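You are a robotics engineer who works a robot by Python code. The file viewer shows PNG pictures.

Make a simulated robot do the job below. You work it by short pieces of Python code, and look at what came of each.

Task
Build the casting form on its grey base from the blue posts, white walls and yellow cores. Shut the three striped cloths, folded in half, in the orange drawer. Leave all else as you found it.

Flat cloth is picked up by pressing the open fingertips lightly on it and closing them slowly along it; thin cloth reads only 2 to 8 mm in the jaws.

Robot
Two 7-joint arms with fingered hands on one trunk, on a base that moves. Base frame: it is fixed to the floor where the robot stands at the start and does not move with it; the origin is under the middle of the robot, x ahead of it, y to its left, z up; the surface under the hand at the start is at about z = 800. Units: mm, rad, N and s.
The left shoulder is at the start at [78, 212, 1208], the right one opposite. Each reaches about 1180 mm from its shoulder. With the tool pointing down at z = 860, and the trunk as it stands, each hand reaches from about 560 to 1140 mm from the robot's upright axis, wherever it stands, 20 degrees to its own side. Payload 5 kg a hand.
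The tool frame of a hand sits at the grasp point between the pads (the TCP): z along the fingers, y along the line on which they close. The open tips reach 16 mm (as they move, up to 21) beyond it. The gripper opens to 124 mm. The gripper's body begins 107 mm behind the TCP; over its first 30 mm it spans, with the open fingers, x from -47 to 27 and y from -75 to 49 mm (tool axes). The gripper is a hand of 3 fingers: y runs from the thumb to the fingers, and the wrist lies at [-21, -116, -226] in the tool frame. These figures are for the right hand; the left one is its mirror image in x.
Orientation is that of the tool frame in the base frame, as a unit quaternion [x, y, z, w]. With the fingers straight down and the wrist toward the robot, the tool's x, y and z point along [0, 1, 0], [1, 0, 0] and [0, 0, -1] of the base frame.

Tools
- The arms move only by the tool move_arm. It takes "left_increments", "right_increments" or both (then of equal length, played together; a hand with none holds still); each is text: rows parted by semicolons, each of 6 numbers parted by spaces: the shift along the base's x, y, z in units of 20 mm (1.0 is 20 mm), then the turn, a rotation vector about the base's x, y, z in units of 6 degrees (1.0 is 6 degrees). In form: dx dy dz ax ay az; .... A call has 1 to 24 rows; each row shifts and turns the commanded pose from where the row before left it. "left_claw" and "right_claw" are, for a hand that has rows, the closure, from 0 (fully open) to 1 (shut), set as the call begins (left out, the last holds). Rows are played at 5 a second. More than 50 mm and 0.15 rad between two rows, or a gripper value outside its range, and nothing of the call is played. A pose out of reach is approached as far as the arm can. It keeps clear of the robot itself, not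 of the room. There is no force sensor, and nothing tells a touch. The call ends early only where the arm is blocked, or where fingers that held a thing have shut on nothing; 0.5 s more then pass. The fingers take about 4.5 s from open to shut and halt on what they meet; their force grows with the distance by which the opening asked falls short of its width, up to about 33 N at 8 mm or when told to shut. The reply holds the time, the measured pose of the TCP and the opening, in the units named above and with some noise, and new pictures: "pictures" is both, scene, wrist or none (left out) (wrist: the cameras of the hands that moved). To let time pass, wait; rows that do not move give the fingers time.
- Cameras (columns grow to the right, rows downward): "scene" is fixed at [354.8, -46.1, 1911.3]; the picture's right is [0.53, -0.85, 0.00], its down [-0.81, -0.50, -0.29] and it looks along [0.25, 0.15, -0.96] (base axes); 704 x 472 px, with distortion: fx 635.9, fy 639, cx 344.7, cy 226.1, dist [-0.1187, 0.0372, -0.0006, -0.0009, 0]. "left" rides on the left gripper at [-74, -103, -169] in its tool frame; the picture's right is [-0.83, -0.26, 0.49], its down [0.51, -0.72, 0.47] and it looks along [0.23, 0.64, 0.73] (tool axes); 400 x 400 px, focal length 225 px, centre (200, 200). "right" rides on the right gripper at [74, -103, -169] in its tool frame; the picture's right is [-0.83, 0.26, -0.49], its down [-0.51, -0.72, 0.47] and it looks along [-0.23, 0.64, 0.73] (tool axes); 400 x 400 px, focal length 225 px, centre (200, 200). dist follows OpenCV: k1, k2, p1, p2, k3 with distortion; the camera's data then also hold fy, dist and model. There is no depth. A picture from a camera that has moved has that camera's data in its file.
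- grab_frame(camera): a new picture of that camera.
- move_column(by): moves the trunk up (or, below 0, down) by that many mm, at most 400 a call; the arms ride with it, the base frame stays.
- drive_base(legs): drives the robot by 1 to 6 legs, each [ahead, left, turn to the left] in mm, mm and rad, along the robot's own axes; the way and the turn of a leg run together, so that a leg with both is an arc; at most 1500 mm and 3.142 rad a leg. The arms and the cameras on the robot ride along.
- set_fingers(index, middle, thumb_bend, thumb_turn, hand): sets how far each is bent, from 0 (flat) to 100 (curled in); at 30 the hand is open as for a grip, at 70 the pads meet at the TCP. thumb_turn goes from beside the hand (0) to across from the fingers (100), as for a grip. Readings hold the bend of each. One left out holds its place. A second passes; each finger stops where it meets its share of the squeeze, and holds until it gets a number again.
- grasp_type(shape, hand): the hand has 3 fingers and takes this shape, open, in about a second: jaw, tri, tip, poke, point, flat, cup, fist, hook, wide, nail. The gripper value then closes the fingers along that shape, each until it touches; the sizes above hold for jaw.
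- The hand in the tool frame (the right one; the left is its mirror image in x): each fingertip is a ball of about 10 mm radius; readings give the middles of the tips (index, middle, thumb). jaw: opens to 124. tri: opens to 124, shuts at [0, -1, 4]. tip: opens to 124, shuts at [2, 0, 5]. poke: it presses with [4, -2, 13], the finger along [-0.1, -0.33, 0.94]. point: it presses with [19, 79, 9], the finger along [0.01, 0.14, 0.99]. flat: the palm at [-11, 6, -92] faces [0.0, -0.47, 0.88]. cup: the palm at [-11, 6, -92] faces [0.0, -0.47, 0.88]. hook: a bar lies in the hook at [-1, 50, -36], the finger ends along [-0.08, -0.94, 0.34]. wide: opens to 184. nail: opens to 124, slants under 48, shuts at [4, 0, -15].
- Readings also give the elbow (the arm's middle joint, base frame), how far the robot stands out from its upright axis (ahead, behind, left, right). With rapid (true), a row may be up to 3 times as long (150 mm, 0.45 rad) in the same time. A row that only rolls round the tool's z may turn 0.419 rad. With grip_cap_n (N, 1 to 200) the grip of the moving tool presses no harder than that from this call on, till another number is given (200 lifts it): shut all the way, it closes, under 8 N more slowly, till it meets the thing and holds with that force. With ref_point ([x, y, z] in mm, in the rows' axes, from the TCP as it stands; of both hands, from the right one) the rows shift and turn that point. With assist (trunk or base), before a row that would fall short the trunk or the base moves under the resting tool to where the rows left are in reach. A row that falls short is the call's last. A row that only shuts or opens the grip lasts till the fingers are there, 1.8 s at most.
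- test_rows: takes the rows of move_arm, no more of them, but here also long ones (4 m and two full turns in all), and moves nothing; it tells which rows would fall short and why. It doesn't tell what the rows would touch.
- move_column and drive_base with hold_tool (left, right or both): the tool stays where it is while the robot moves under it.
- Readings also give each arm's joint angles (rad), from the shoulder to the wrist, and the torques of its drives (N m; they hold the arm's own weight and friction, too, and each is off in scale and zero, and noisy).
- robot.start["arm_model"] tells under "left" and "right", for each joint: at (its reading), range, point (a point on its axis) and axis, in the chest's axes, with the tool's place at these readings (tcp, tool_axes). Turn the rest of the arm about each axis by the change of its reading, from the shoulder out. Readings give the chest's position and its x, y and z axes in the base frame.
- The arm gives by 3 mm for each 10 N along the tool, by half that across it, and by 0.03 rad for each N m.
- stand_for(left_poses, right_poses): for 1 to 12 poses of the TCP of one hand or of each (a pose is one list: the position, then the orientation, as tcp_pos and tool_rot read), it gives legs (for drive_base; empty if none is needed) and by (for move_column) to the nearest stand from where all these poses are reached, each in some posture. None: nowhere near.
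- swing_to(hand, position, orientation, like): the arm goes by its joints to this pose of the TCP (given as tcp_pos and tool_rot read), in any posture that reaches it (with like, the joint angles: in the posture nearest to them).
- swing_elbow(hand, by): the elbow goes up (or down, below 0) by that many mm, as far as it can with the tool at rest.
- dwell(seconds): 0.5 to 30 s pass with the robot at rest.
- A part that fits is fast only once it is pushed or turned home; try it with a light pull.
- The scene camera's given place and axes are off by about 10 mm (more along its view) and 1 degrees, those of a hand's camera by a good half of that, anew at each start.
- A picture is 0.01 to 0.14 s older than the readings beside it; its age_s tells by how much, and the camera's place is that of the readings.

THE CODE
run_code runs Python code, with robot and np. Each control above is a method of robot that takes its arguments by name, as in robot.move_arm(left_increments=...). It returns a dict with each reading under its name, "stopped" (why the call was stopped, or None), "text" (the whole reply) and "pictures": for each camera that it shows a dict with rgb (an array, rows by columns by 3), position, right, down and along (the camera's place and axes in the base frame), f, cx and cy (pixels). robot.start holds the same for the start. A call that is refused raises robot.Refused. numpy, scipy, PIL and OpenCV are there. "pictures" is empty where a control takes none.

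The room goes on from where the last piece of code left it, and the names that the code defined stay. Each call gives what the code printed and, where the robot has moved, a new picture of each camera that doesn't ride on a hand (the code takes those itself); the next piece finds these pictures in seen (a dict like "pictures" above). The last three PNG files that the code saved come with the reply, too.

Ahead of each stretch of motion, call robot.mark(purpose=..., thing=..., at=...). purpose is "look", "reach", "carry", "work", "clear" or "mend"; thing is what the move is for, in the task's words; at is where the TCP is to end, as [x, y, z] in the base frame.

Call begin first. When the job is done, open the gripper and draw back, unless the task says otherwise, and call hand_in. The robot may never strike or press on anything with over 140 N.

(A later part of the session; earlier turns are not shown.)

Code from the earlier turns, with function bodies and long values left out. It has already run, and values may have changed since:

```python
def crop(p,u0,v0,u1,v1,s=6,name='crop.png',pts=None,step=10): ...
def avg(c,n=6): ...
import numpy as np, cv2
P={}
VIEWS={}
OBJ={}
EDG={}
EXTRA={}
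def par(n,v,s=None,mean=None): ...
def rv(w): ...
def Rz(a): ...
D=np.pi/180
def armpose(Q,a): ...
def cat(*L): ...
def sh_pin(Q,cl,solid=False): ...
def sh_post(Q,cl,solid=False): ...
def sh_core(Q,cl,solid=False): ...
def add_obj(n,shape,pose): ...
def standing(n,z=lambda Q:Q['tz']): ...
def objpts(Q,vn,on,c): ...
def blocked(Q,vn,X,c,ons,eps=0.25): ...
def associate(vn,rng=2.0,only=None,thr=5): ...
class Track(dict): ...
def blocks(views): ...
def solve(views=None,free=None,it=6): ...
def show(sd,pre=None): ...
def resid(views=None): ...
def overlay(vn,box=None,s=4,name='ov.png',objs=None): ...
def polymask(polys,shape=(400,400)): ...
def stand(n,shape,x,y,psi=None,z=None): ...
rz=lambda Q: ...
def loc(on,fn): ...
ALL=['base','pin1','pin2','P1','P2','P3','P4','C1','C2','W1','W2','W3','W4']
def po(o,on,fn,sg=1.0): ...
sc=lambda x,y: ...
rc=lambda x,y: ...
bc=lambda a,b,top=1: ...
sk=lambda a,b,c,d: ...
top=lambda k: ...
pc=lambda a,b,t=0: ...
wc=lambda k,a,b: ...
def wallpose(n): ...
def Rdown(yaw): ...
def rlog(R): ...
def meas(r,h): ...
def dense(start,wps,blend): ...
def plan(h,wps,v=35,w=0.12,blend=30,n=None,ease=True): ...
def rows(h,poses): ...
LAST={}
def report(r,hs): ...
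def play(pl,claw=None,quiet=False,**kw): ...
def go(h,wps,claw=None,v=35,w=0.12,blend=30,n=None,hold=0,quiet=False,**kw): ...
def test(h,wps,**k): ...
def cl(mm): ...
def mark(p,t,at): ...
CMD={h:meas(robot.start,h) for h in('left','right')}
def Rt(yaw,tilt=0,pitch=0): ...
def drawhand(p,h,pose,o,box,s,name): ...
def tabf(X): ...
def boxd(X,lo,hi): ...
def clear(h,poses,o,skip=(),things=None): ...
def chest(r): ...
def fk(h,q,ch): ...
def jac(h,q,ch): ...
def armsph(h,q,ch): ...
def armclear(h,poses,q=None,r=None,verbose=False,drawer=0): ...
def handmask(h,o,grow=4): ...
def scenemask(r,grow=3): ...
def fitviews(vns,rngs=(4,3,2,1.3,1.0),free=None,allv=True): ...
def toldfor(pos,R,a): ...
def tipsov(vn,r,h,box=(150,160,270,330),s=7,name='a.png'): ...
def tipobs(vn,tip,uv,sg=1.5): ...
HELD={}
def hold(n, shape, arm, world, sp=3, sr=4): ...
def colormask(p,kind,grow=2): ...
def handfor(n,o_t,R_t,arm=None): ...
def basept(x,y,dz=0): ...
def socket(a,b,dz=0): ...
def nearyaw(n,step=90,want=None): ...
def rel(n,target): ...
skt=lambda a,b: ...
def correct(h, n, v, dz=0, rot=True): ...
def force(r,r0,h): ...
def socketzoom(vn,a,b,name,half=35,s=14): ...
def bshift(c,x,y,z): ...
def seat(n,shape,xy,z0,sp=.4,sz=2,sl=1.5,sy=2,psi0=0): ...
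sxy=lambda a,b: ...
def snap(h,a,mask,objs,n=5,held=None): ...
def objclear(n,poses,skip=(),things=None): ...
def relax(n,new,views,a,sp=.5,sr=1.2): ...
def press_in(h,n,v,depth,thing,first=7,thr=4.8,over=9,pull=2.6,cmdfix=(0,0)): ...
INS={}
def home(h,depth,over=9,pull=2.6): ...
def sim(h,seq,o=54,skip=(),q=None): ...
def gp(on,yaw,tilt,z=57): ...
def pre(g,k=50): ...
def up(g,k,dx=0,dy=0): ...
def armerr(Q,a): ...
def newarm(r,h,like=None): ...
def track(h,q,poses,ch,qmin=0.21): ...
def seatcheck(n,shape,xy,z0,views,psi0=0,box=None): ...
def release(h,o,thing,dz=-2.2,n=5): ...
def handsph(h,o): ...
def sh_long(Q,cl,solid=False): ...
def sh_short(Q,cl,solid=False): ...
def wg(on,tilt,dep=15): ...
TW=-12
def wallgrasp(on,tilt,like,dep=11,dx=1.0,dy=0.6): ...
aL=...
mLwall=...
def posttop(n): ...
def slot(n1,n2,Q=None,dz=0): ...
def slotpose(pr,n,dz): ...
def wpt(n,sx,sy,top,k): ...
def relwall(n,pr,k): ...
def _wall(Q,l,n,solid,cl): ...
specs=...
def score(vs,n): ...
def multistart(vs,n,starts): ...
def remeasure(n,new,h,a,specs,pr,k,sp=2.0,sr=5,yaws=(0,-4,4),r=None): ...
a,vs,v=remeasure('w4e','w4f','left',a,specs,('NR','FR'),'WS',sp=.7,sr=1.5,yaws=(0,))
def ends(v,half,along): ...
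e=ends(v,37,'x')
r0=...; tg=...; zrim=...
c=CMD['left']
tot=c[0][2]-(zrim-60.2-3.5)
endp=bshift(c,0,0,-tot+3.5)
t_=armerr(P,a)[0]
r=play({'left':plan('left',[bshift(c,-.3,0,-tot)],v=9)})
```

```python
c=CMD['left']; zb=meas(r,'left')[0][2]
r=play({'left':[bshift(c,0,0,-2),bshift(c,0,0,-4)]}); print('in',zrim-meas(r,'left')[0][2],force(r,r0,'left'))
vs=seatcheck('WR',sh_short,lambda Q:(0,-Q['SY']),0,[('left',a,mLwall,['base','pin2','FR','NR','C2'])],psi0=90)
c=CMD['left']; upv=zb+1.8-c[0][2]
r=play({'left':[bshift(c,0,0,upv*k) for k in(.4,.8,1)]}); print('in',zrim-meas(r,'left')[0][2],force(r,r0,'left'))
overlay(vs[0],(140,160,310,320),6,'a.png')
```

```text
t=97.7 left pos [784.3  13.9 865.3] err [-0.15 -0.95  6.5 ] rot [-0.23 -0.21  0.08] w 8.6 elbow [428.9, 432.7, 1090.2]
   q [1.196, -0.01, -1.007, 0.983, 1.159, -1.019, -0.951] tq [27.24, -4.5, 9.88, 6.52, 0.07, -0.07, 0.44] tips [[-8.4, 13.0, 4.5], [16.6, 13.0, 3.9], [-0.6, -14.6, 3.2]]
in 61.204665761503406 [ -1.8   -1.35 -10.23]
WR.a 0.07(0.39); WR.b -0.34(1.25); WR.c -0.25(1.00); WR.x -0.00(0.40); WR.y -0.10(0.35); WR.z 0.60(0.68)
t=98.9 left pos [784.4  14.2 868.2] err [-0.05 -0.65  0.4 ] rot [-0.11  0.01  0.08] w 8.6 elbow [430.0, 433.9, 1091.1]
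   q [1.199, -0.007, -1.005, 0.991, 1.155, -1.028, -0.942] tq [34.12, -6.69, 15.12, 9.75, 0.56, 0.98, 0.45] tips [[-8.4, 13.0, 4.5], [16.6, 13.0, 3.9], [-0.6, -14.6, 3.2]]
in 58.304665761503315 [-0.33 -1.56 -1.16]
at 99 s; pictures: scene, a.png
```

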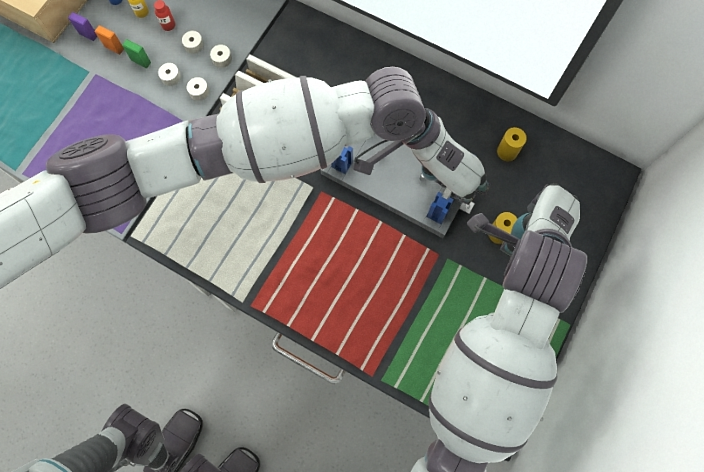

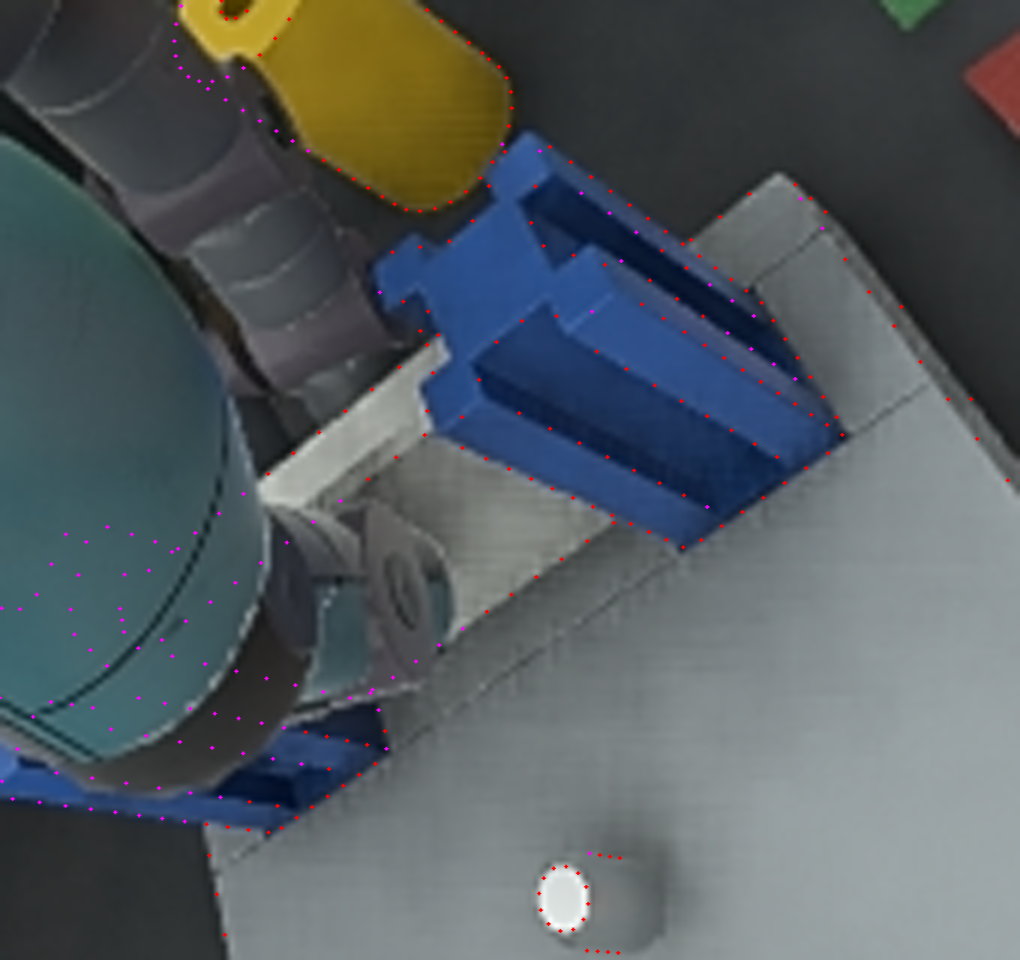

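```python
ALL.append('WR'); c=CMD['left']; c=(np.r_[c[0][:2],zb-1.0],c[1])
mark('carry','white wall',c[0]); r=play({'left':[c]},quiet=True)
c=release('left',26,'white wall',0,n=3)
gW=wallgrasp('W3',TW,aL,dep=10,dy=-.3)
wL=[(up(c,58)[0]+[-8,0,0],None),((745,250,945),Rt(-40,TW)),(gW[0]+[0,-8,60],gW[1]),up(gW,32)]
pl=plan('left',wL,v=34,blend=35); print(len(pl),clear('left',plan('left',wL,v=8,blend=35),26)); armclear('left',pl)
if LAST['r']['left_grip_width']>20:
    mark('reach','white wall',gW[0]); r=play({'left':pl},{'left':cl(20)})
    aL=newarm(r,'left',aL)
    for k in('x','y','psi','lean'): par('W2n.'+k,P['W2.'+k],{'lean':8}.get(k,6))
    add_obj('W2n',sh_long,wallpose('W2n')); OBJ['W2n']['keep']=OBJ['W2']['keep']; ALL[ALL.index('W2')]='W2n'
    vL=snap('left',aL,mLwall,['base','W1','W3','NL','FL']); VIEWS[vL]['occ']=['W2n']; vS=snap('scene',None,scenemask(r,0),['base','FL','NL','FR','NR','WR','W1','W2n'])
    sd=fitviews([vL],allv=False); VIEWS[vL]['objs'].append('W2n'); VIEWS[vL]['occ']=[]
    sd=fitviews([vL,vS],free=[aL,'W2n','WR'],rngs=(5,4,3,2,1,1),allv=False); show(sd); overlay(vL,None,3,'a.png'); overlay(vS,(210,40,490,240),4,'b.png')
```

```text
open 25.4
17 {'base': 28, 'W2': 17, 'W3': 15, 'FR': 14, 'NR': 10, 'WR': 2}
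{'table': 236, 'rwall': 364, 'panel': 148, 'other': 58, 'qlim%': 48, '-ik': 0} elbow [ 368.77  768.05 1198.87] q [ 1.39  0.75 -1.55  1.8   0.53 -1.32  1.21]
t=105.8 left pos [718.7 435.6 880.6] err [ 0.44  0.33 -0.42] rot [-0.12 -0.    0.31] w 21.1 elbow [284.1, 695.9, 1014.8]
   q [0.834, 0.55, -0.764, 1.799, 0.216, -1.51, 0.717] tq [25.22, 6.73, 17.98, 8.94, -1.01, 0.81, 0.42] tips [[-9.2, 18.3, 4.9], [14.5, 19.0, 5.4], [0.5, -20.7, 3.2]]
W2n.lean 10.36(0.61); W2n.psi 2.97(0.10); W2n.x 776.93(0.10); W2n.y 391.17(0.11); WR.a 0.79(0.31); WR.b -0.54(1.14); WR.c 0.76(0.33); WR.x -0.09(0.38); WR.y 0.97(0.24); WR.z -0.35(1.52); aL100.a -0.10(0.06); aL100.b 0.10(0.10); aL100.c 0.08(0.06); aL100.x -0.33(0.19); aL100.y 1.59(0.16); aL100.z -0.02(0.29)
at 106 s; pictures: scene, a.png, b.png
```

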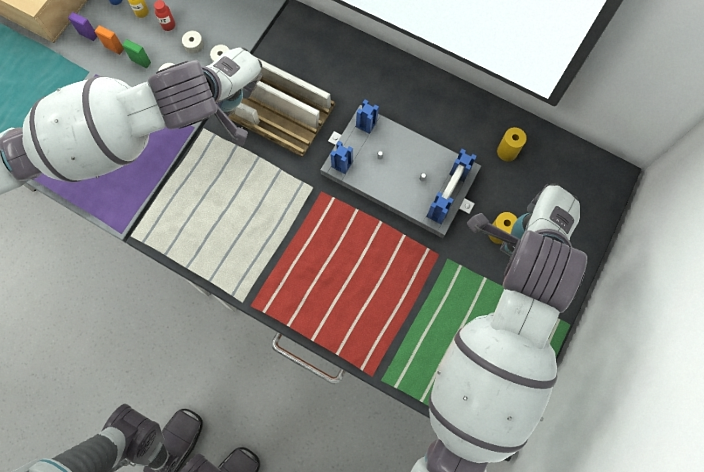

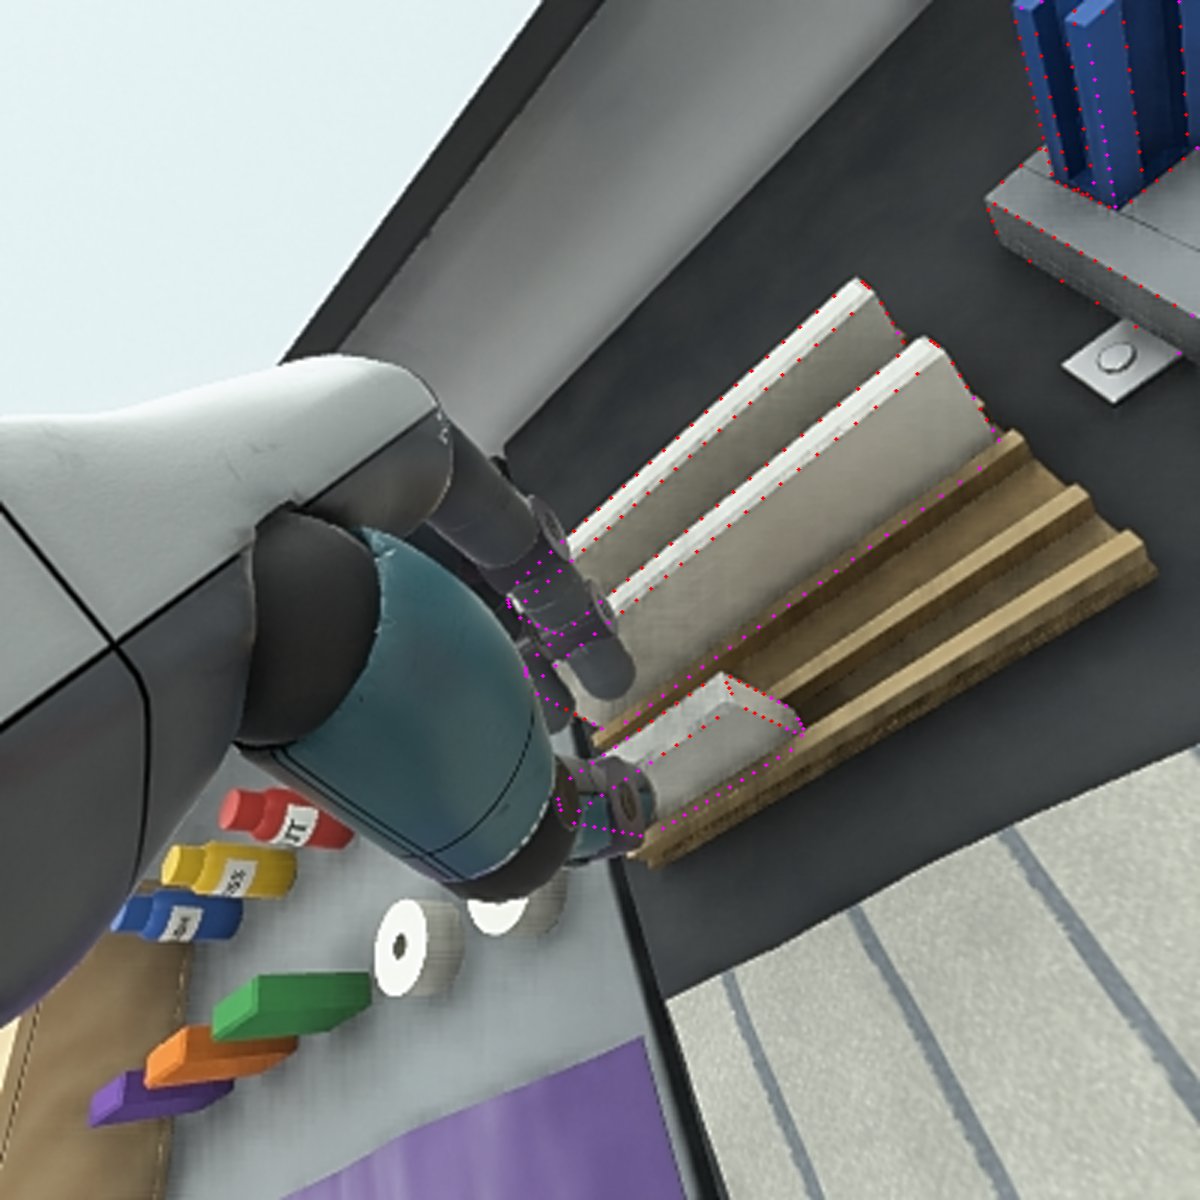

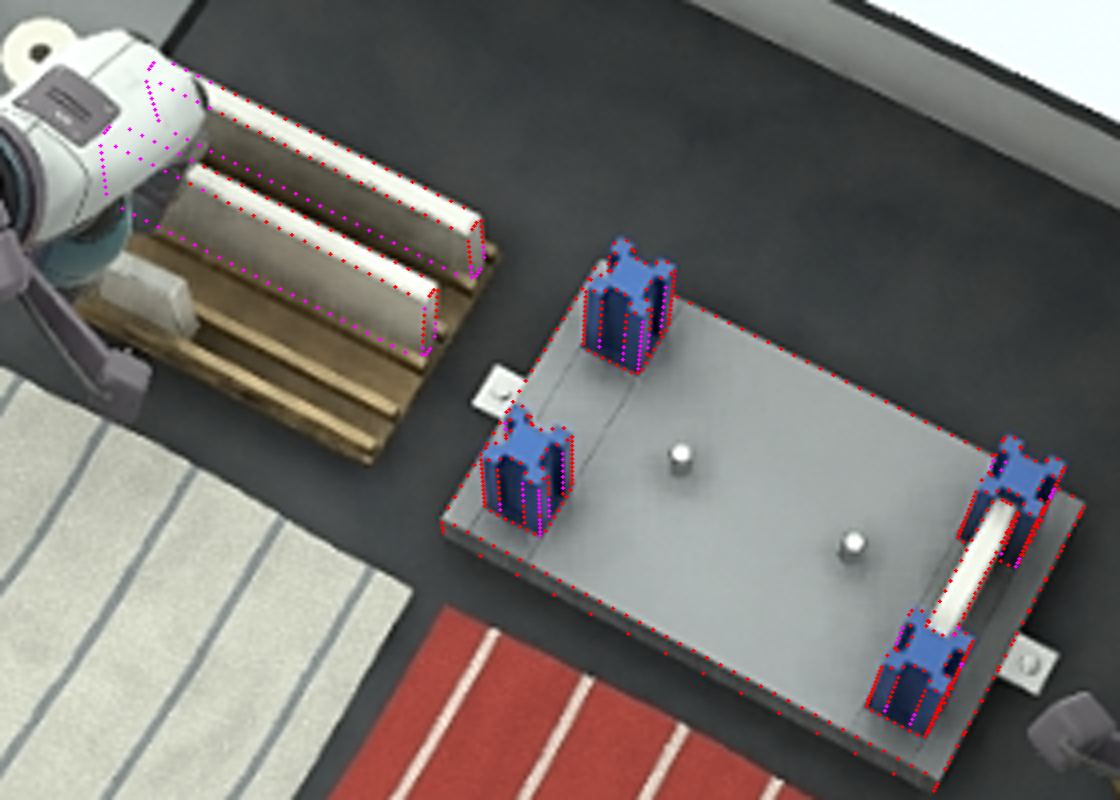

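```python
VIEWS[vL]['objs'].append('W3') if 'W3' not in VIEWS[vL]['objs'] else None
gW=wallgrasp('W3',TW,aL,dep=11,dy=.6)
r=go('left',[up(gW,18),gW],v=14,quiet=True)
r=go('left',[gW],claw=1.0,n=1,hold=1,grip_cap_n=12)
a=newarm(r,'left',aL); hold('w3',sh_short,a,OBJ['W3']['pose'](P),1.5,3); OBJ['w3']['keep']=lambda X,vn:X[:,2]>P['tz']+24
vL=snap('left',a,mLwall,['base','W1','W2n','w3','FL'],held='w3')
EXTRA['w3z']=lambda Q,vL=vL:np.array([(OBJ['w3']['pose'](Q,vL)[0][2]-Q['tz']-Q['rackz']-.2)/.5])
sd=fitviews([vL],free=[a,'w3'],rngs=(2,1.5,1,1),allv=False); show(sd,['w3']); overlay(vL,(140,150,290,320),5,'c.png'); ALL.remove('W3')
o_t,ang=slotpose(('NL','FL'),'w3',5); tgt=handfor('w3',o_t,Rz((P['base.psi']-90+ang)*D)); p0=CMD['left'][0]
wps=[(p0+[-2,0,92],None),((750,330,945),Rt(-45,TW)),(tgt[0]+[0,8,16],tgt[1]),tgt]
pl=plan('left',wps,v=30,blend=30); pf=plan('left',wps,v=8,blend=30); oc=objclear('w3',pf); hc=clear('left',pf,8); print(len(pl),tgt[0],hc,oc); armclear('left',pl)
if min(oc.values())>3 and 5<r['left_grip_width']<14:
    mark('carry','white wall',tgt[0]); r=go('left',wps,v=30,blend=30); del OBJ['w3']['keep']
    specs=[('left',None,mLwall,['base','pin1','pin2','FL','NL','NR','FR']),('scene',None,scenemask(r,-5),['NL'])]
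    a,vs,v=remeasure('w3','w3b','left',a,specs,('NL','FL'),'WS',sp=1.2,sr=3,yaws=(0,-3,3))
    overlay(vs[0],(140,170,310,320),6,'a.png'); overlay(vs[1],(310,90,400,190),9,'b.png')
```

```text
t=108.6 left pos [719.7 436.2 847.7] err [ 0.64  0.55 -0.06] rot [-0.09 -0.24  0.37] w 9.6 elbow [274.2, 692.1, 1004.9]
   q [0.803, 0.541, -0.778, 1.759, 0.178, -1.45, 0.73] tq [24.65, 6.73, 17.35, 9.87, -1.02, 0.73, 0.45] tips [[-9.3, 11.7, 5.0], [14.9, 13.2, 4.4], [0.1, -14.7, 2.9]]
w3.a -0.03(0.74); w3.b 1.28(1.09); w3.c -0.65(0.69); w3.x 0.08(0.48); w3.y -0.25(0.41); w3.z 0.53(0.55)
18 [777.42 212.8  930.45] {'table': 35, 'W2n': 13, 'FL': 39, 'NL': 38} {'FL': 6.9, 'NL': 7.2}
{'table': 157, 'rwall': 560, 'panel': 151, 'other': 233, 'qlim%': 44, '-ik': 0} elbow [ 403.85  609.13 1087.91] q [ 1.16  0.36 -0.92  1.38  1.24 -1.16 -0.88]
t=112.6 left pos [778.3 212.7 930.6] err [ 0.88 -0.1   0.15] rot [ 0.21 -0.21  0.04] w 9.6 elbow [404.8, 609.1, 1088.7]
   q [1.161, 0.358, -0.927, 1.382, 1.239, -1.155, -0.88] tq [32.31, 1.15, 19.58, 8.52, 0.44, 1.09, 0.5] tips [[-9.3, 11.7, 5.0], [15.1, 14.7, 3.4], [1.2, -15.5, 2.5]]
w3b.a 0.16(0.31); w3b.b 0.34(0.24); w3b.c -0.67(0.42); w3b.x 0.93(0.23); w3b.y -0.01(0.15); w3b.z 0.01(0.29)
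score 36.20974423511886
rel xyz, lean x y, yaw [ 2.08 -1.06  4.83 -0.39 -0.8  -0.65] sd [0.26 0.22 0.32 0.31 0.24 0.42]
at 113 s; pictures: scene, c.png, a.png, b.png
```

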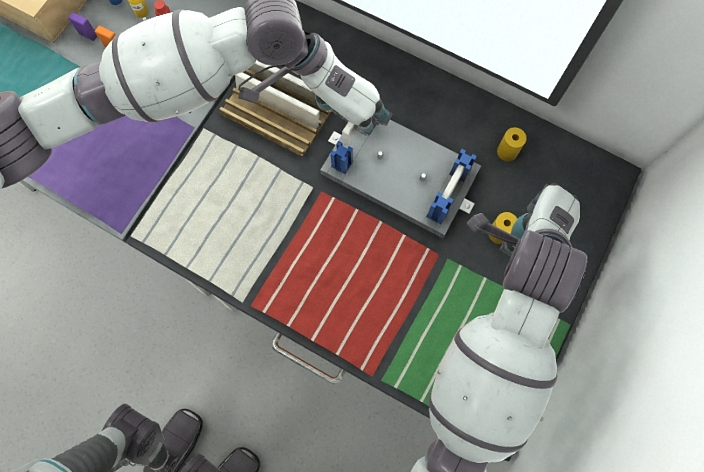

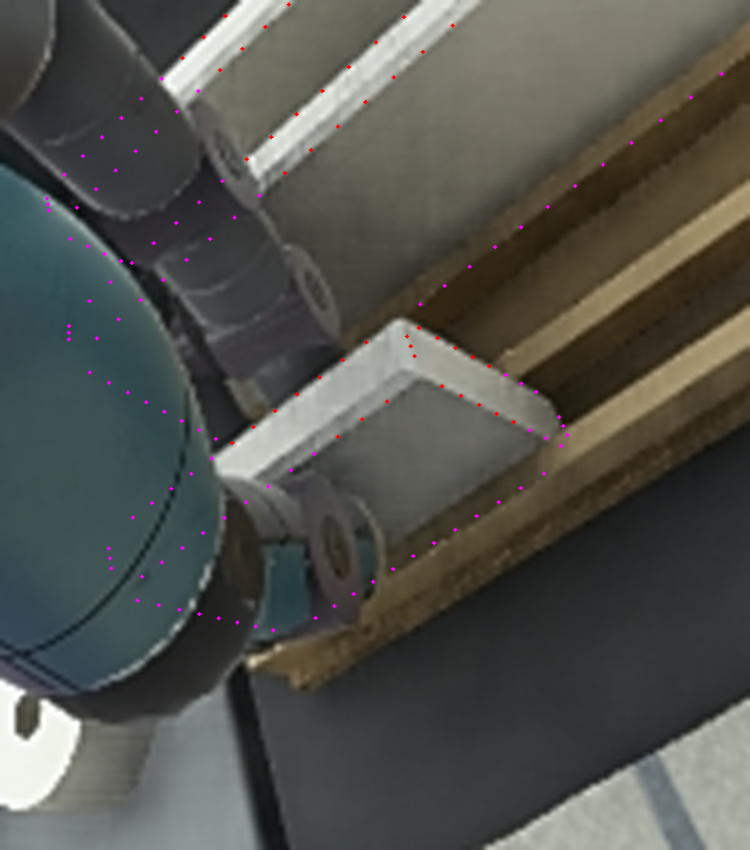

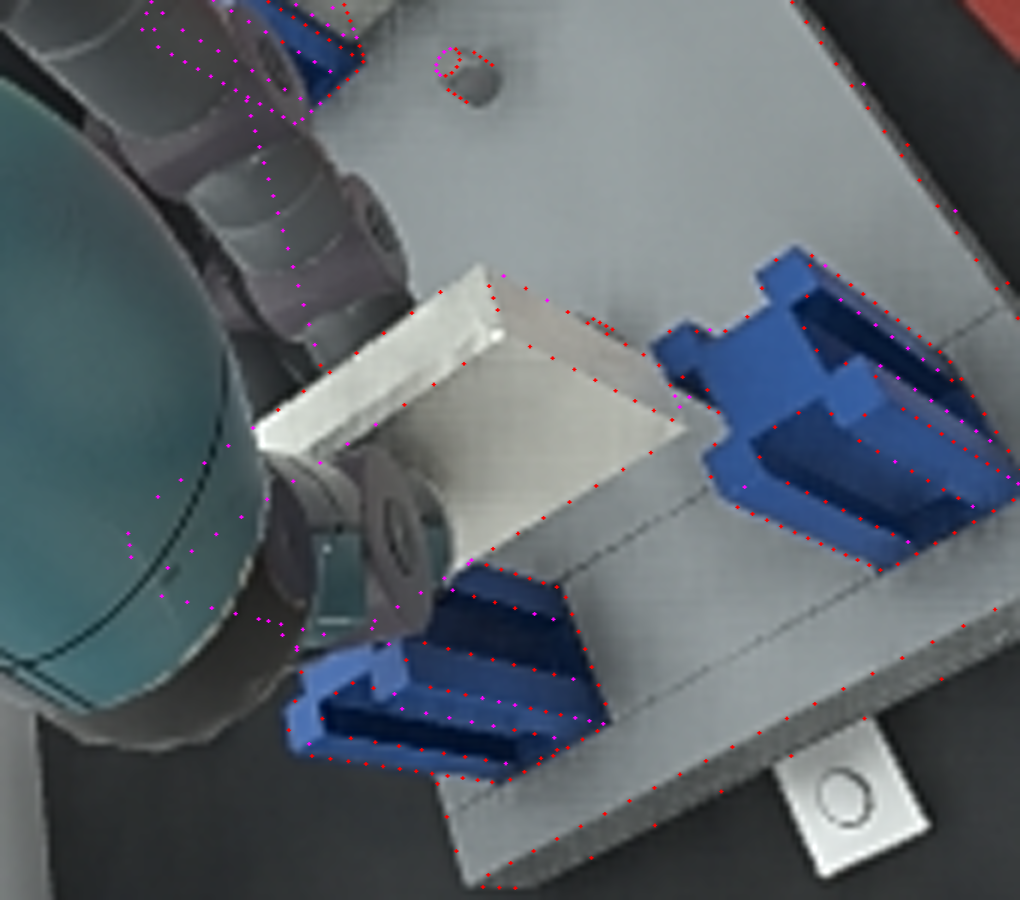

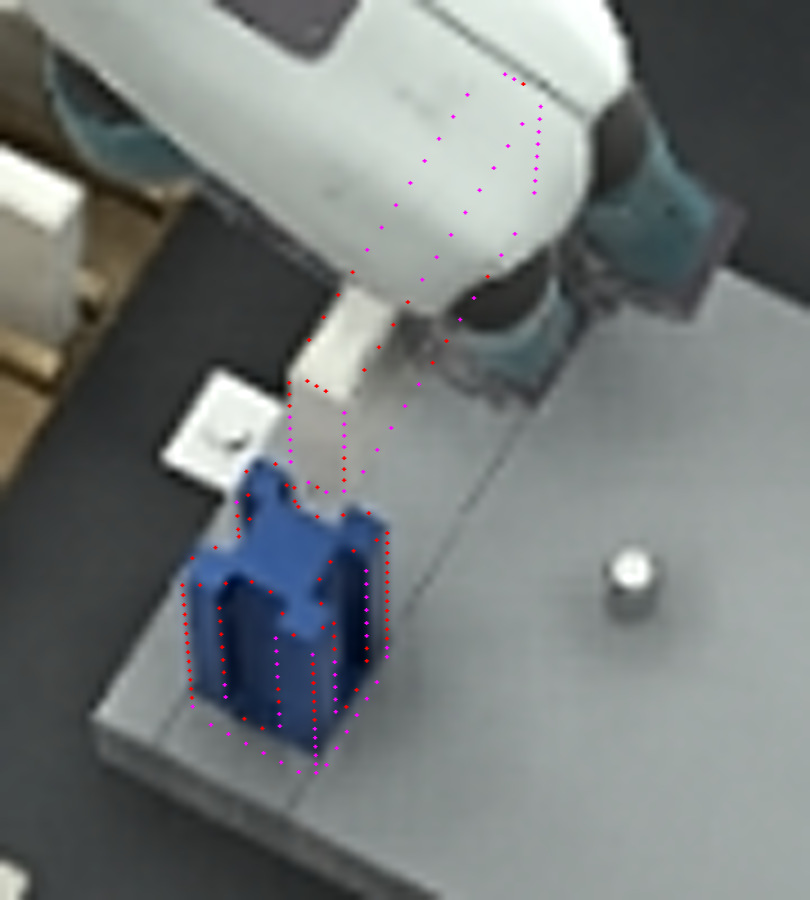

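```python
def wall_in(n,v,a,specs,pr,k,h='left'):
    r0=LAST['r']; zrim=meas(r0,h)[0][2]-v[2]; tg=correct(h,n,v,0); mark('carry','white wall',tg[0]-[0,0,60+v[2]])
    c=CMD[h]; half=((c[0]+tg[0])/2-[0,0,.3],rv(rlog(tg[1]@c[1].T)/2)@c[1])
    r=play({h:[half]+[bshift(tg,0,0,-k_) for k_ in(v[2]*.3,max(v[2]-1.3,v[2]*.5),v[2]+1,v[2]+3.5,v[2]+6)]}); e=meas(r,h)[0][2]-CMD[h][0][2]; print('in',zrim-meas(r,h)[0][2],force(r,r0,h))
    a,vs,v2=remeasure(n,n+'i',h,a,specs,pr,k,sp=.8,sr=2,yaws=(0,)); INS.update(zrim=zrim,r0=r0,a=a,vs=vs)
    if e>1.8 or v2[2]>-4 or abs(v2[3])>2.5 or abs(v2[4])>2.5: print('NOT IN'); return False
    return wall_down(h)
def wall_down(h='left'):
    zrim,r0=INS['zrim'],INS['r0']; c=CMD[h]; tot=c[0][2]-(zrim-60.2-4.5)
    r=play({h:plan(h,[bshift(c,0,0,-tot)],v=10)}); d=zrim-meas(r,h)[0][2]; print('in',d,force(r,r0,h)); return d>59.3
ok=wall_in('w3b',v,a,specs,('NL','FL'),'WS'); print(ok); a=INS['a']
vs=seatcheck('WLf',sh_short,lambda Q:(0,Q['SY']),0,[('left',a,mLwall,['base','pin1','pin2','FL','NL'])],psi0=90); overlay(vs[0],(140,160,310,320),6,'a.png')
```

```text
t=114.0 left pos [776.3 214.4 920.5] err [0.76 0.08 0.87] rot [-0.08 -0.24 -0.04] w 9.9 elbow [399.3, 611.0, 1080.9]
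   q [1.14, 0.363, -0.918, 1.381, 1.246, -1.136, -0.888] tq [31.3, 1.76, 18.08, 8.05, 0.33, 0.81, 0.45] tips [[-9.3, 11.7, 5.0], [15.1, 14.7, 3.4], [1.2, -15.5, 2.5]]
in 5.266823977405124 [-0.64  0.44 -1.52]
w3bi.a 1.07(0.26); w3bi.b -0.31(0.21); w3bi.c 0.76(0.38); w3bi.x -0.20(0.21); w3bi.y 0.34(0.14); w3bi.z 0.41(0.25)
score 43.4119110824666
rel xyz, lean x y, yaw [ 0.49  0.11 -4.34 -1.26  0.56  0.78] sd [0.18 0.21 0.27 0.27 0.22 0.39]
t=116.0 left pos [776.1 214.5 865. ] err [0.56 0.18 3.93] rot [-0.2  -0.35  0.06] w 9.2 elbow [387.9, 602.9, 1065.1]
   q [1.094, 0.346, -0.939, 1.307, 1.244, -1.065, -0.96] tq [25.93, 1.95, 12.79, 6.12, -0.02, -0.1, 0.43] tips [[-9.3, 11.7, 5.0], [16.3, 13.4, 5.4], [1.2, -15.5, 2.5]]
in 60.766823977405124 [-2.17 -0.65 -8.81]
True
WLf.a -0.02(0.42); WLf.b -0.23(1.27); WLf.c -0.29(1.01); WLf.x -0.00(0.40); WLf.y -0.02(0.35); WLf.z -0.05(0.72)
at 116 s; pictures: scene, a.png
```

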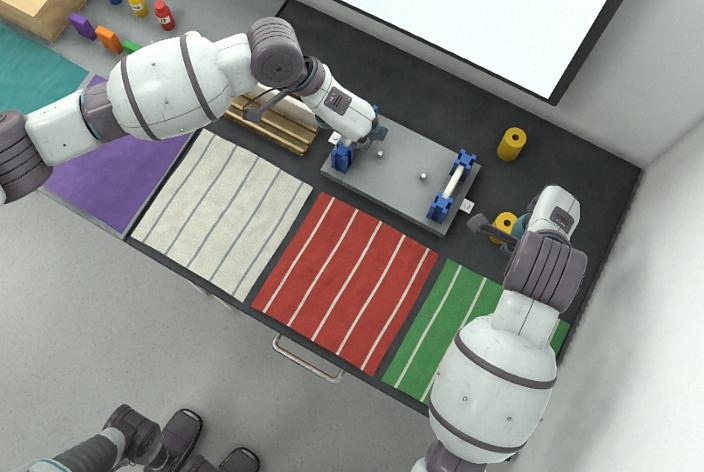

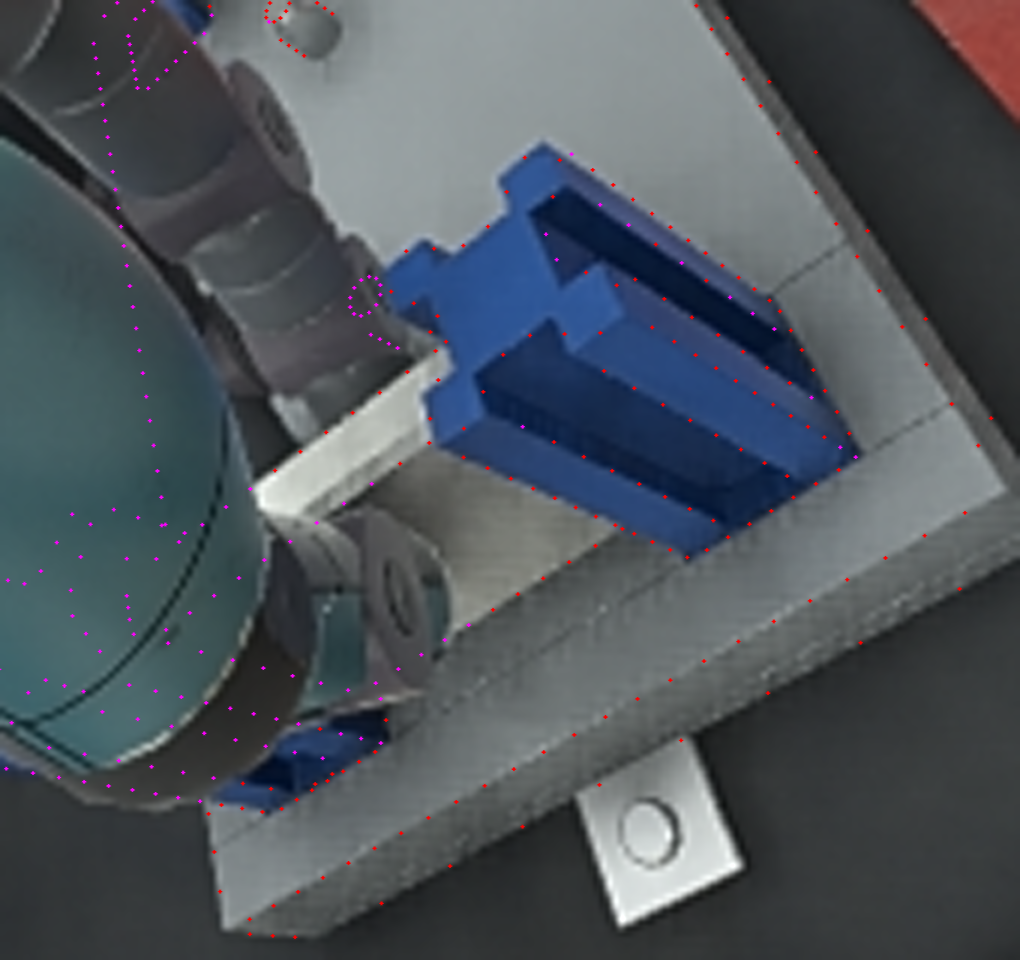

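```python
ALL.append('WLf'); c=release('left',26,'white wall',3.0,n=3)
TL=-18
gl=wallgrasp('W2n',TL,aL,dep=11,dx=0,dy=0)
wL=[(up(c,56)[0]+[-6,0,0],None),(gl[0]+[-4,-15,68],gl[1]),up(gl,33)]
pl=plan('left',wL,v=34,blend=35); print(len(pl),clear('left',plan('left',wL,v=8,blend=35),26)); armclear('left',pl)
if LAST['r']['left_grip_width']>20:
    mark('reach','white wall',gl[0]); r=play({'left':pl},{'left':cl(20)})
    aL=newarm(r,'left',aL)
    vL=snap('left',aL,mLwall,['base','W1','W2n','NL','FL','WLf']); vS=snap('scene',None,scenemask(r,0),['base','FL','NL','FR','NR','WR','WLf','W1','W2n'])
    sd=fitviews([vL,vS],free=[aL],rngs=(3,2),allv=False); sd=fitviews([vL,vS],free=[aL,'W2n','WLf','WR','t9','NL','NR','FR'],rngs=(1.5,1,1),allv=False); show(sd); overlay(vL,None,3,'a.png')
    for pr in(('FR','FL'),('NR','NL')):
        E=slot(*pr); print(pr,E,np.linalg.norm(E[0]-E[1])+4)
```

```text
open 21.1
17 {'base': 23, 'W1': 10, 'W2n': 15, 'FL': 11, 'NL': 14, 'WLf': 2}
{'table': 147, 'rwall': 553, 'panel': 154, 'other': 246, 'qlim%': 44, '-ik': 0} elbow [ 339.75  624.64 1022.07] q [ 0.95  0.39 -0.84  1.59  0.11 -1.54  0.66]
t=120.9 left pos [778.3 387.8 881. ] err [1.1  0.22 0.24] rot [-0.03 -0.21  0.15] w 20.1 elbow [340.1, 625.1, 1023.0]
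   q [0.949, 0.391, -0.838, 1.59, 0.108, -1.534, 0.668] tq [28.72, 3.1, 16.71, 9.22, -1.21, 0.71, 0.5] tips [[-7.0, 19.3, 4.2], [15.8, 18.8, 4.9], [-0.4, -20.0, 4.4]]
FR.a 0.59(0.24); FR.b -0.36(0.65); FR.c 0.62(0.40); FR.x 0.02(0.39); FR.y 0.55(0.23); FR.z 0.39(1.70); NL.a 0.07(0.40); NL.b 0.55(0.56); NL.c 0.48(0.66); NL.x 0.05(0.36); NL.y -0.07(0.31); NL.z -0.12(1.72); NR.a 0.38(0.22); NR.b 0.29(0.57); NR.c 0.87(0.36); NR.x -0.00(0.39); NR.y 0.19(0.21); NR.z 0.60(1.77); W2n.lean 9.98(0.70); W2n.psi 2.86(0.15); W2n.x 776.82(0.20); W2n.y 391.18(0.14); WLf.a -0.11(0.15); WLf.b -0.63(0.60); WLf.c -0.18(0.30); WLf.x -0.06(0.33); WLf.y 0.22(0.13); WLf.z 0.47(0.29); WR.a 0.80(0.31); WR.b -0.52(1.14); WR.c 0.73(0.33); WR.x -0.09(0.38); WR.y 0.97(0.23); WR.z -0.32(1.52); aL113.a -0.07(0.08); aL113.b -0.14(0.15); aL113.c -0.02(0.08); aL113.x -0.46(0.26); aL113.y 2.49(0.12); aL113.z 0.12(0.31); t9.a 0.12(0.15); t9.b -0.57(0.27); t9.c -1.10(0.19); t9.x 0.31(0.29); t9.y 0.06(0.16); t9.z -0.22(0.24)
('FR', 'FL') [array([ 46.34, -88.83,  83.89]), array([46.27, 88.53, 83.14])] 181.3643372233073
('NR', 'NL') [array([-46.7 , -88.92,  84.06]), array([-46.05,  88.47,  83.55])] 181.38447060381569
at 121 s; pictures: scene, a.png
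```

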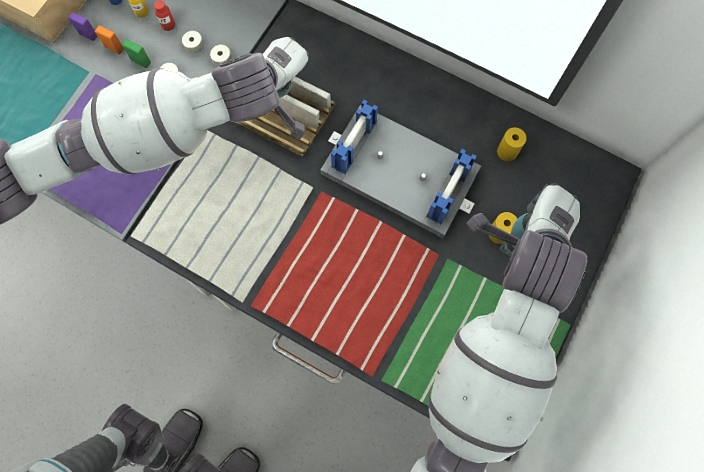

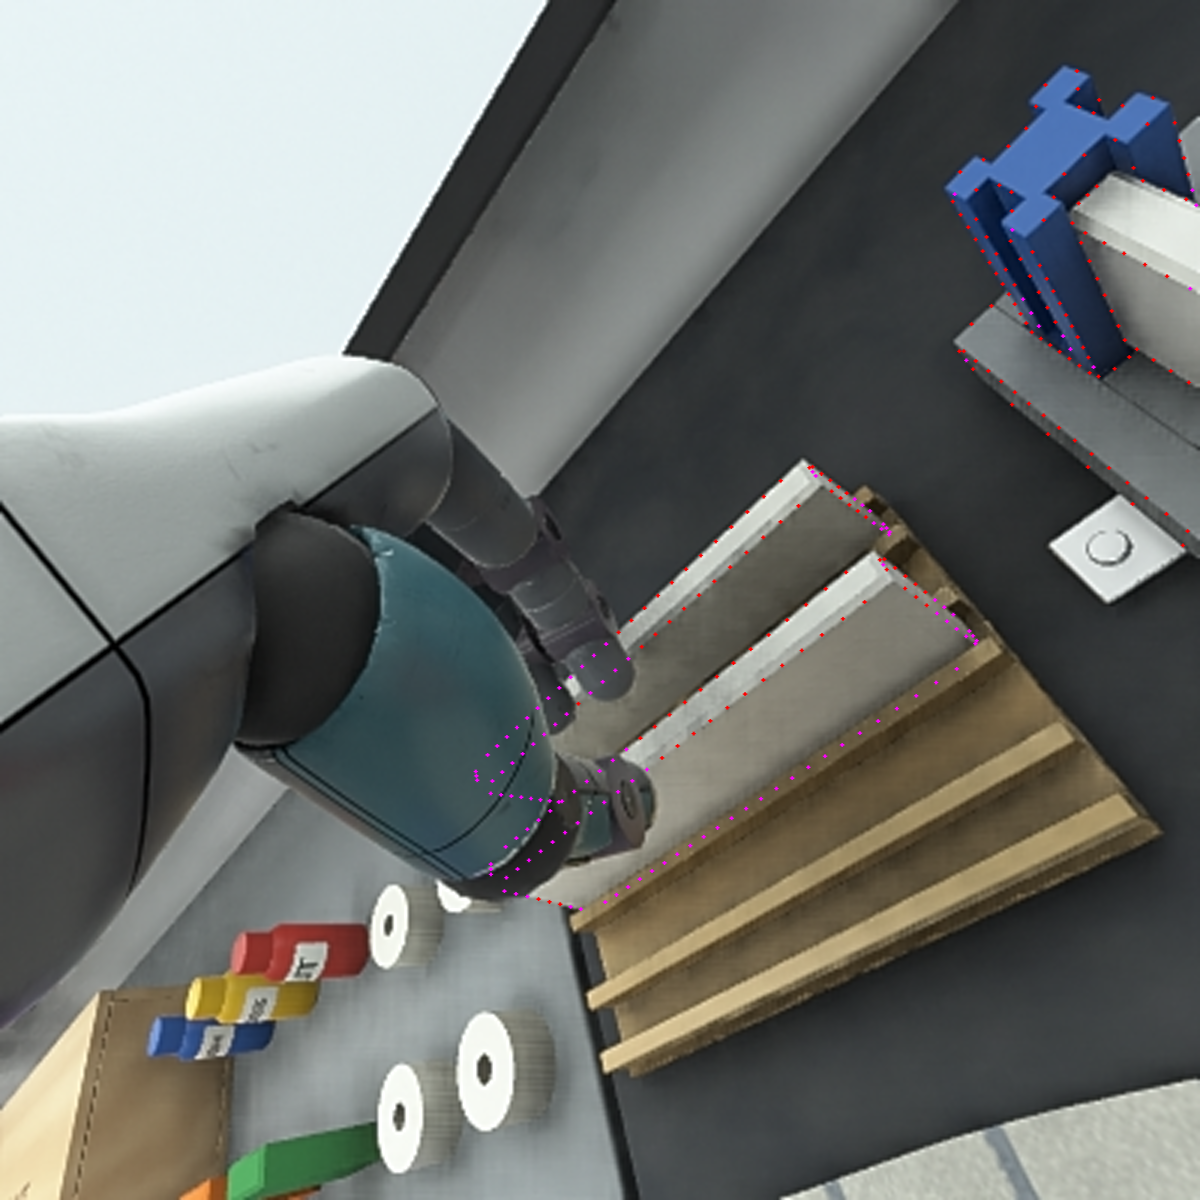

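```python
CMD['left']=(CMD['left'][0]+[.7,.1,0],CMD['left'][1])
gl=wallgrasp('W2n',TL,aL,dep=11,dx=0,dy=0); gu=bshift(gl,-7.6,0,0)
r=play({'left':[bshift(gl,-.3,0,26),bshift(gl,-.5,0,17),bshift(gl,-1.2,0,10),bshift(gl,-4.5,0,6),bshift(gl,-7.2,0,2.5),gu]},quiet=True)
r=go('left',[gu],claw=1.0,n=1,hold=1,grip_cap_n=12)
a=newarm(r,'left',aL); o_,R_=OBJ['W2']['pose'](P); hold('w2',sh_long,a,(o_,R_),2,4); OBJ['w2']['keep']=lambda X,vn:X[:,2]>P['tz']+24
vL=snap('left',a,mLwall,['base','W1','w2','FL','WLf'],held='w2'); vS=snap('scene',a,scenemask(r,-3),['W1','w2'],held='w2')
EXTRA['w2z']=lambda Q,vL=vL:np.array([(OBJ['w2']['pose'](Q,vL)[0][2]-Q['tz']-Q['rackz']-.3)/.6])
sd=fitviews([vL,vS],free=[a,'w2'],rngs=(3,2,1.5,1,1),allv=False); show(sd,['w2']); resid([vL,vS]); overlay(vL,(130,100,400,320),4,'a.png'); overlay(vS,(220,40,350,160),7,'b.png'); ALL.remove('W2n')
```

```text
t=124.1 left pos [770.5 385.9 854. ] err [ 0.86 -0.42  6.37] rot [ 0.43 -1.18  0.14] w 7.9 elbow [329.0, 623.0, 1011.1]
   q [0.916, 0.387, -0.85, 1.578, 0.068, -1.497, 0.689] tq [21.41, 2.99, 11.96, 6.02, 0.16, 0.31, 0.53] tips [[-8.2, 11.9, 5.3], [15.8, 12.3, 3.5], [0.0, -14.4, 4.2]]
w2.a 0.05(0.30); w2.b -1.21(0.75); w2.c 0.43(0.18); w2.x -0.24(0.27); w2.y 0.89(0.16); w2.z -0.10(0.38)
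('L117', 'base') 39 0.24 | ('L117', 'W1') 4 0.66 | ('L117', 'w2') 39 0.09 | ('L117', 'FL') 55 0.21 | ('L117', 'WLf') 24 0.05 | ('S118', 'W1') 9 0.63 | ('S118', 'w2') 29 0.21 |
at 124 s; pictures: scene, a.png, b.png
```

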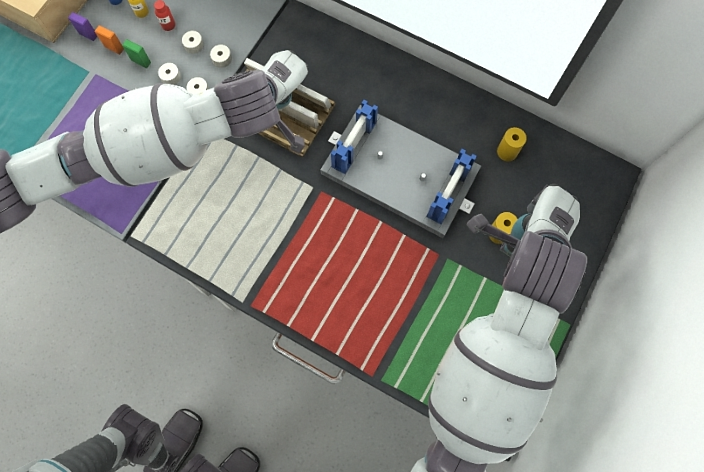

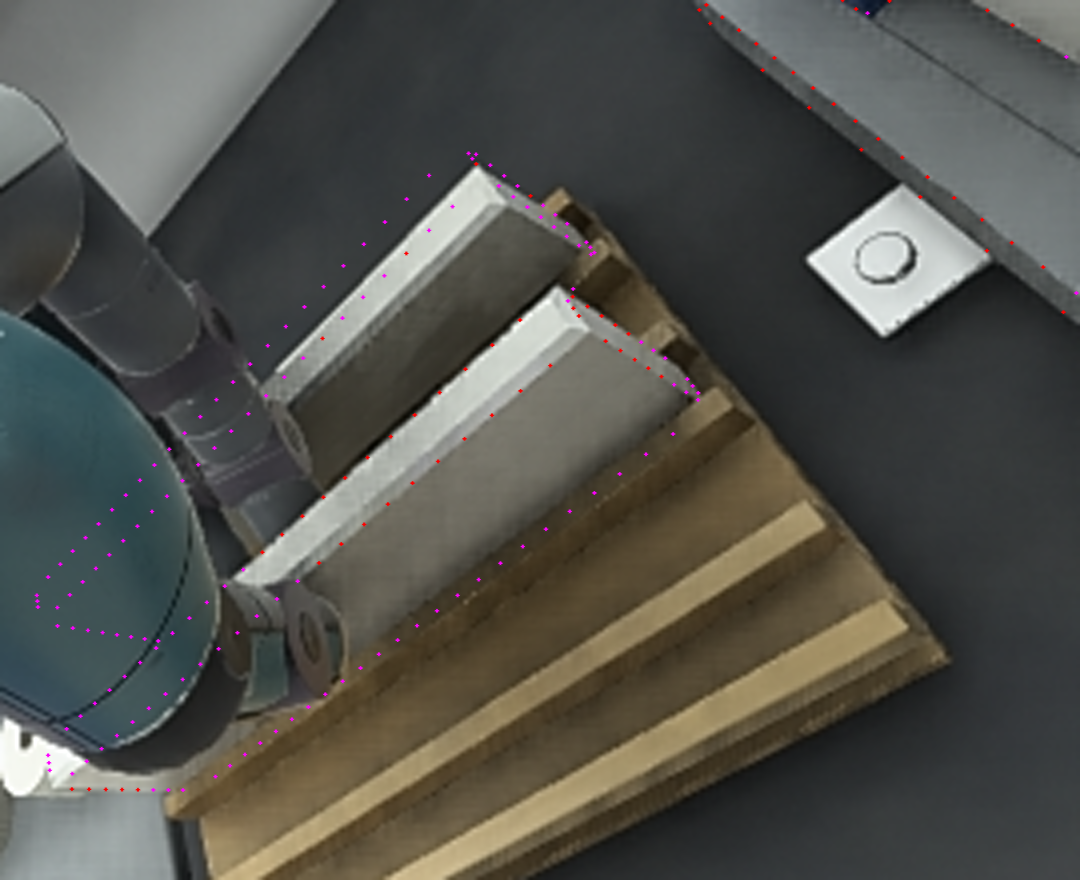

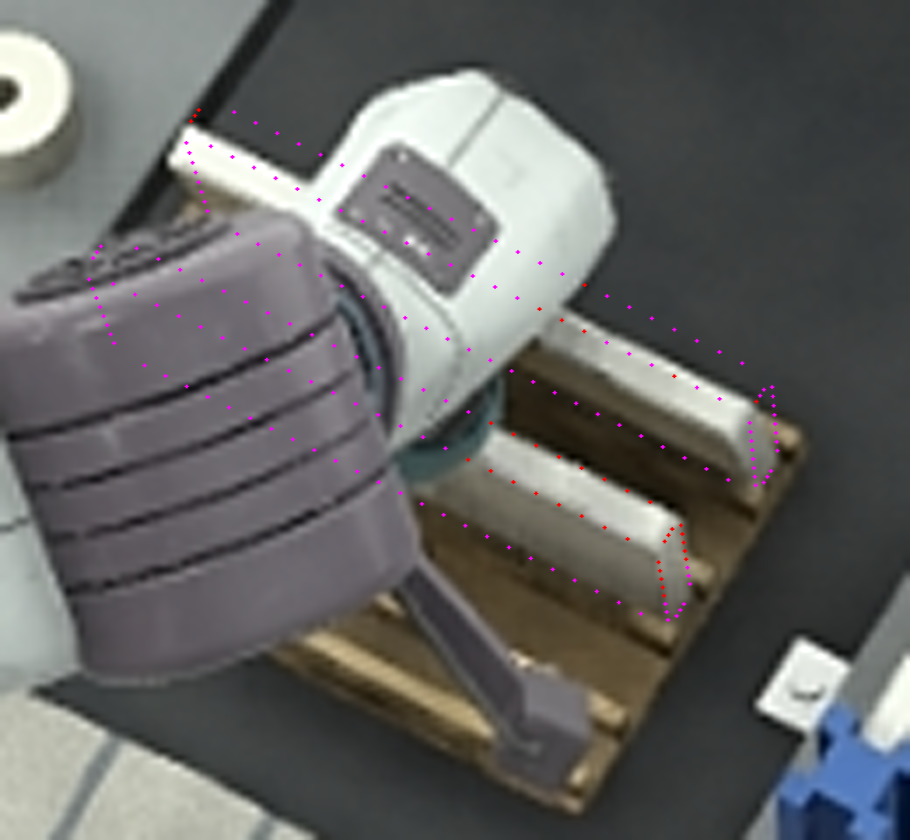

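```python
m=meas(r,'left'); tip=m[0]+m[1]@np.array([-8.2,11.9,5.3]); Rn=toldfor(m[0],Rt(P['W2.psi'],-7),a)[1]
E=Rn@m[1].T; tg=(tip+E@(m[0]-tip)+[-.6,0,-1.0],Rn); print(tg[0])
mark('mend','white wall',tg[0])
st_=(m[0]+[-.5,0,-1],CMD['left'][1])
r=play({'left':[st_,st_]},grip_cap_n=2,quiet=True)
r=play({'left':plan('left',[tg],v=3,w=.06)})
r=play({'left':[tg]*3},grip_cap_n=12)
a=newarm(r,'left',a); hold('w2a',sh_long,a,(o_,R_),2,4); OBJ['w2a']['keep']=lambda X,vn:X[:,2]>P['tz']+24
VIEWS.pop(vL);VIEWS.pop(vS);EXTRA.pop('w2z')
for k in('x','y','psi','lean'): par('W1n.'+k,P['W1.'+k]+{'x':-8,'lean':-9}.get(k,0),{'lean':8}.get(k,6))
add_obj('W1n',sh_long,wallpose('W1n')); OBJ['W1n']['keep']=OBJ['W1']['keep']; ALL[ALL.index('W1')]='W1n'
vL=snap('left',a,mLwall,['base','W1n','w2a','FL','WLf'],held='w2a'); vS=snap('scene',a,scenemask(r,-3),['W1n','w2a'],held='w2a')
EXTRA['w2z']=lambda Q,vL=vL:np.array([(OBJ['w2a']['pose'](Q,vL)[0][2]-Q['tz']-Q['rackz']-.3)/.6])
sd=fitviews([vL,vS],free=[a,'w2a','W1n'],rngs=(3,2,1.5,1,1),allv=False); show(sd,['w2a','W1n']); resid([vL,vS]); overlay(vL,(130,100,400,320),4,'a.png'); overlay(vS,(220,40,350,160),7,'b.png')
pos,R=armpose(P,a); o,Ro=OBJ['w2a']['pose'](P); print('tips in wall frame',(pos+np.array(r['left_fingertips'])@R.T-o)@Ro)
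```

```text
[770.   387.31 851.91]
t=126.5 left pos [770.3 386.5 856.5] err [ 0.3  -0.81  4.59] rot [ 0.41 -0.88 -0.14] w 8.9 elbow [309.8, 643.9, 1005.0]
   q [0.869, 0.428, -0.761, 1.618, 0.201, -1.391, 0.712] tq [22.8, 4.76, 13.41, 6.3, -0.43, 0.17, 0.48] tips [[-9.3, 11.9, 4.6], [17.2, 11.5, 4.5], [0.4, -16.9, 3.4]]
t=127.1 left pos [770.5 386.5 856.5] err [ 0.5  -0.81  4.59] rot [ 0.41 -0.88 -0.14] w 6.9 elbow [309.8, 643.9, 1005.0]
   q [0.869, 0.429, -0.761, 1.618, 0.201, -1.391, 0.714] tq [22.3, 5.09, 13.36, 6.73, -0.28, 0.35, 0.46] tips [[-7.9, 10.4, 4.8], [16.8, 10.0, 4.1], [0.2, -17.0, 4.2]]
W1n.lean -12.57(0.96); W1n.psi 2.53(0.25); W1n.x 807.36(0.28); W1n.y 392.57(0.12); w2a.a -0.81(0.26); w2a.b -1.06(0.67); w2a.c 0.34(0.14); w2a.x -1.22(0.22); w2a.y 0.50(0.09); w2a.z 0.80(0.39)
('L120', 'base') 41 0.10 | ('L120', 'W1n') 31 0.13 | ('L120', 'w2a') 41 0.10 | ('L120', 'FL') 74 0.28 | ('L120', 'WLf') 21 0.11 | ('S121', 'W1n') 33 0.27 | ('S121', 'w2a') 35 0.28 | 
tips in wall frame [[ 12.76  -7.69  43.32]
 [ 12.6   16.67  47.53]
 [-14.56   0.48  45.22]]
at 127 s; pictures: scene, a.png, b.png
```

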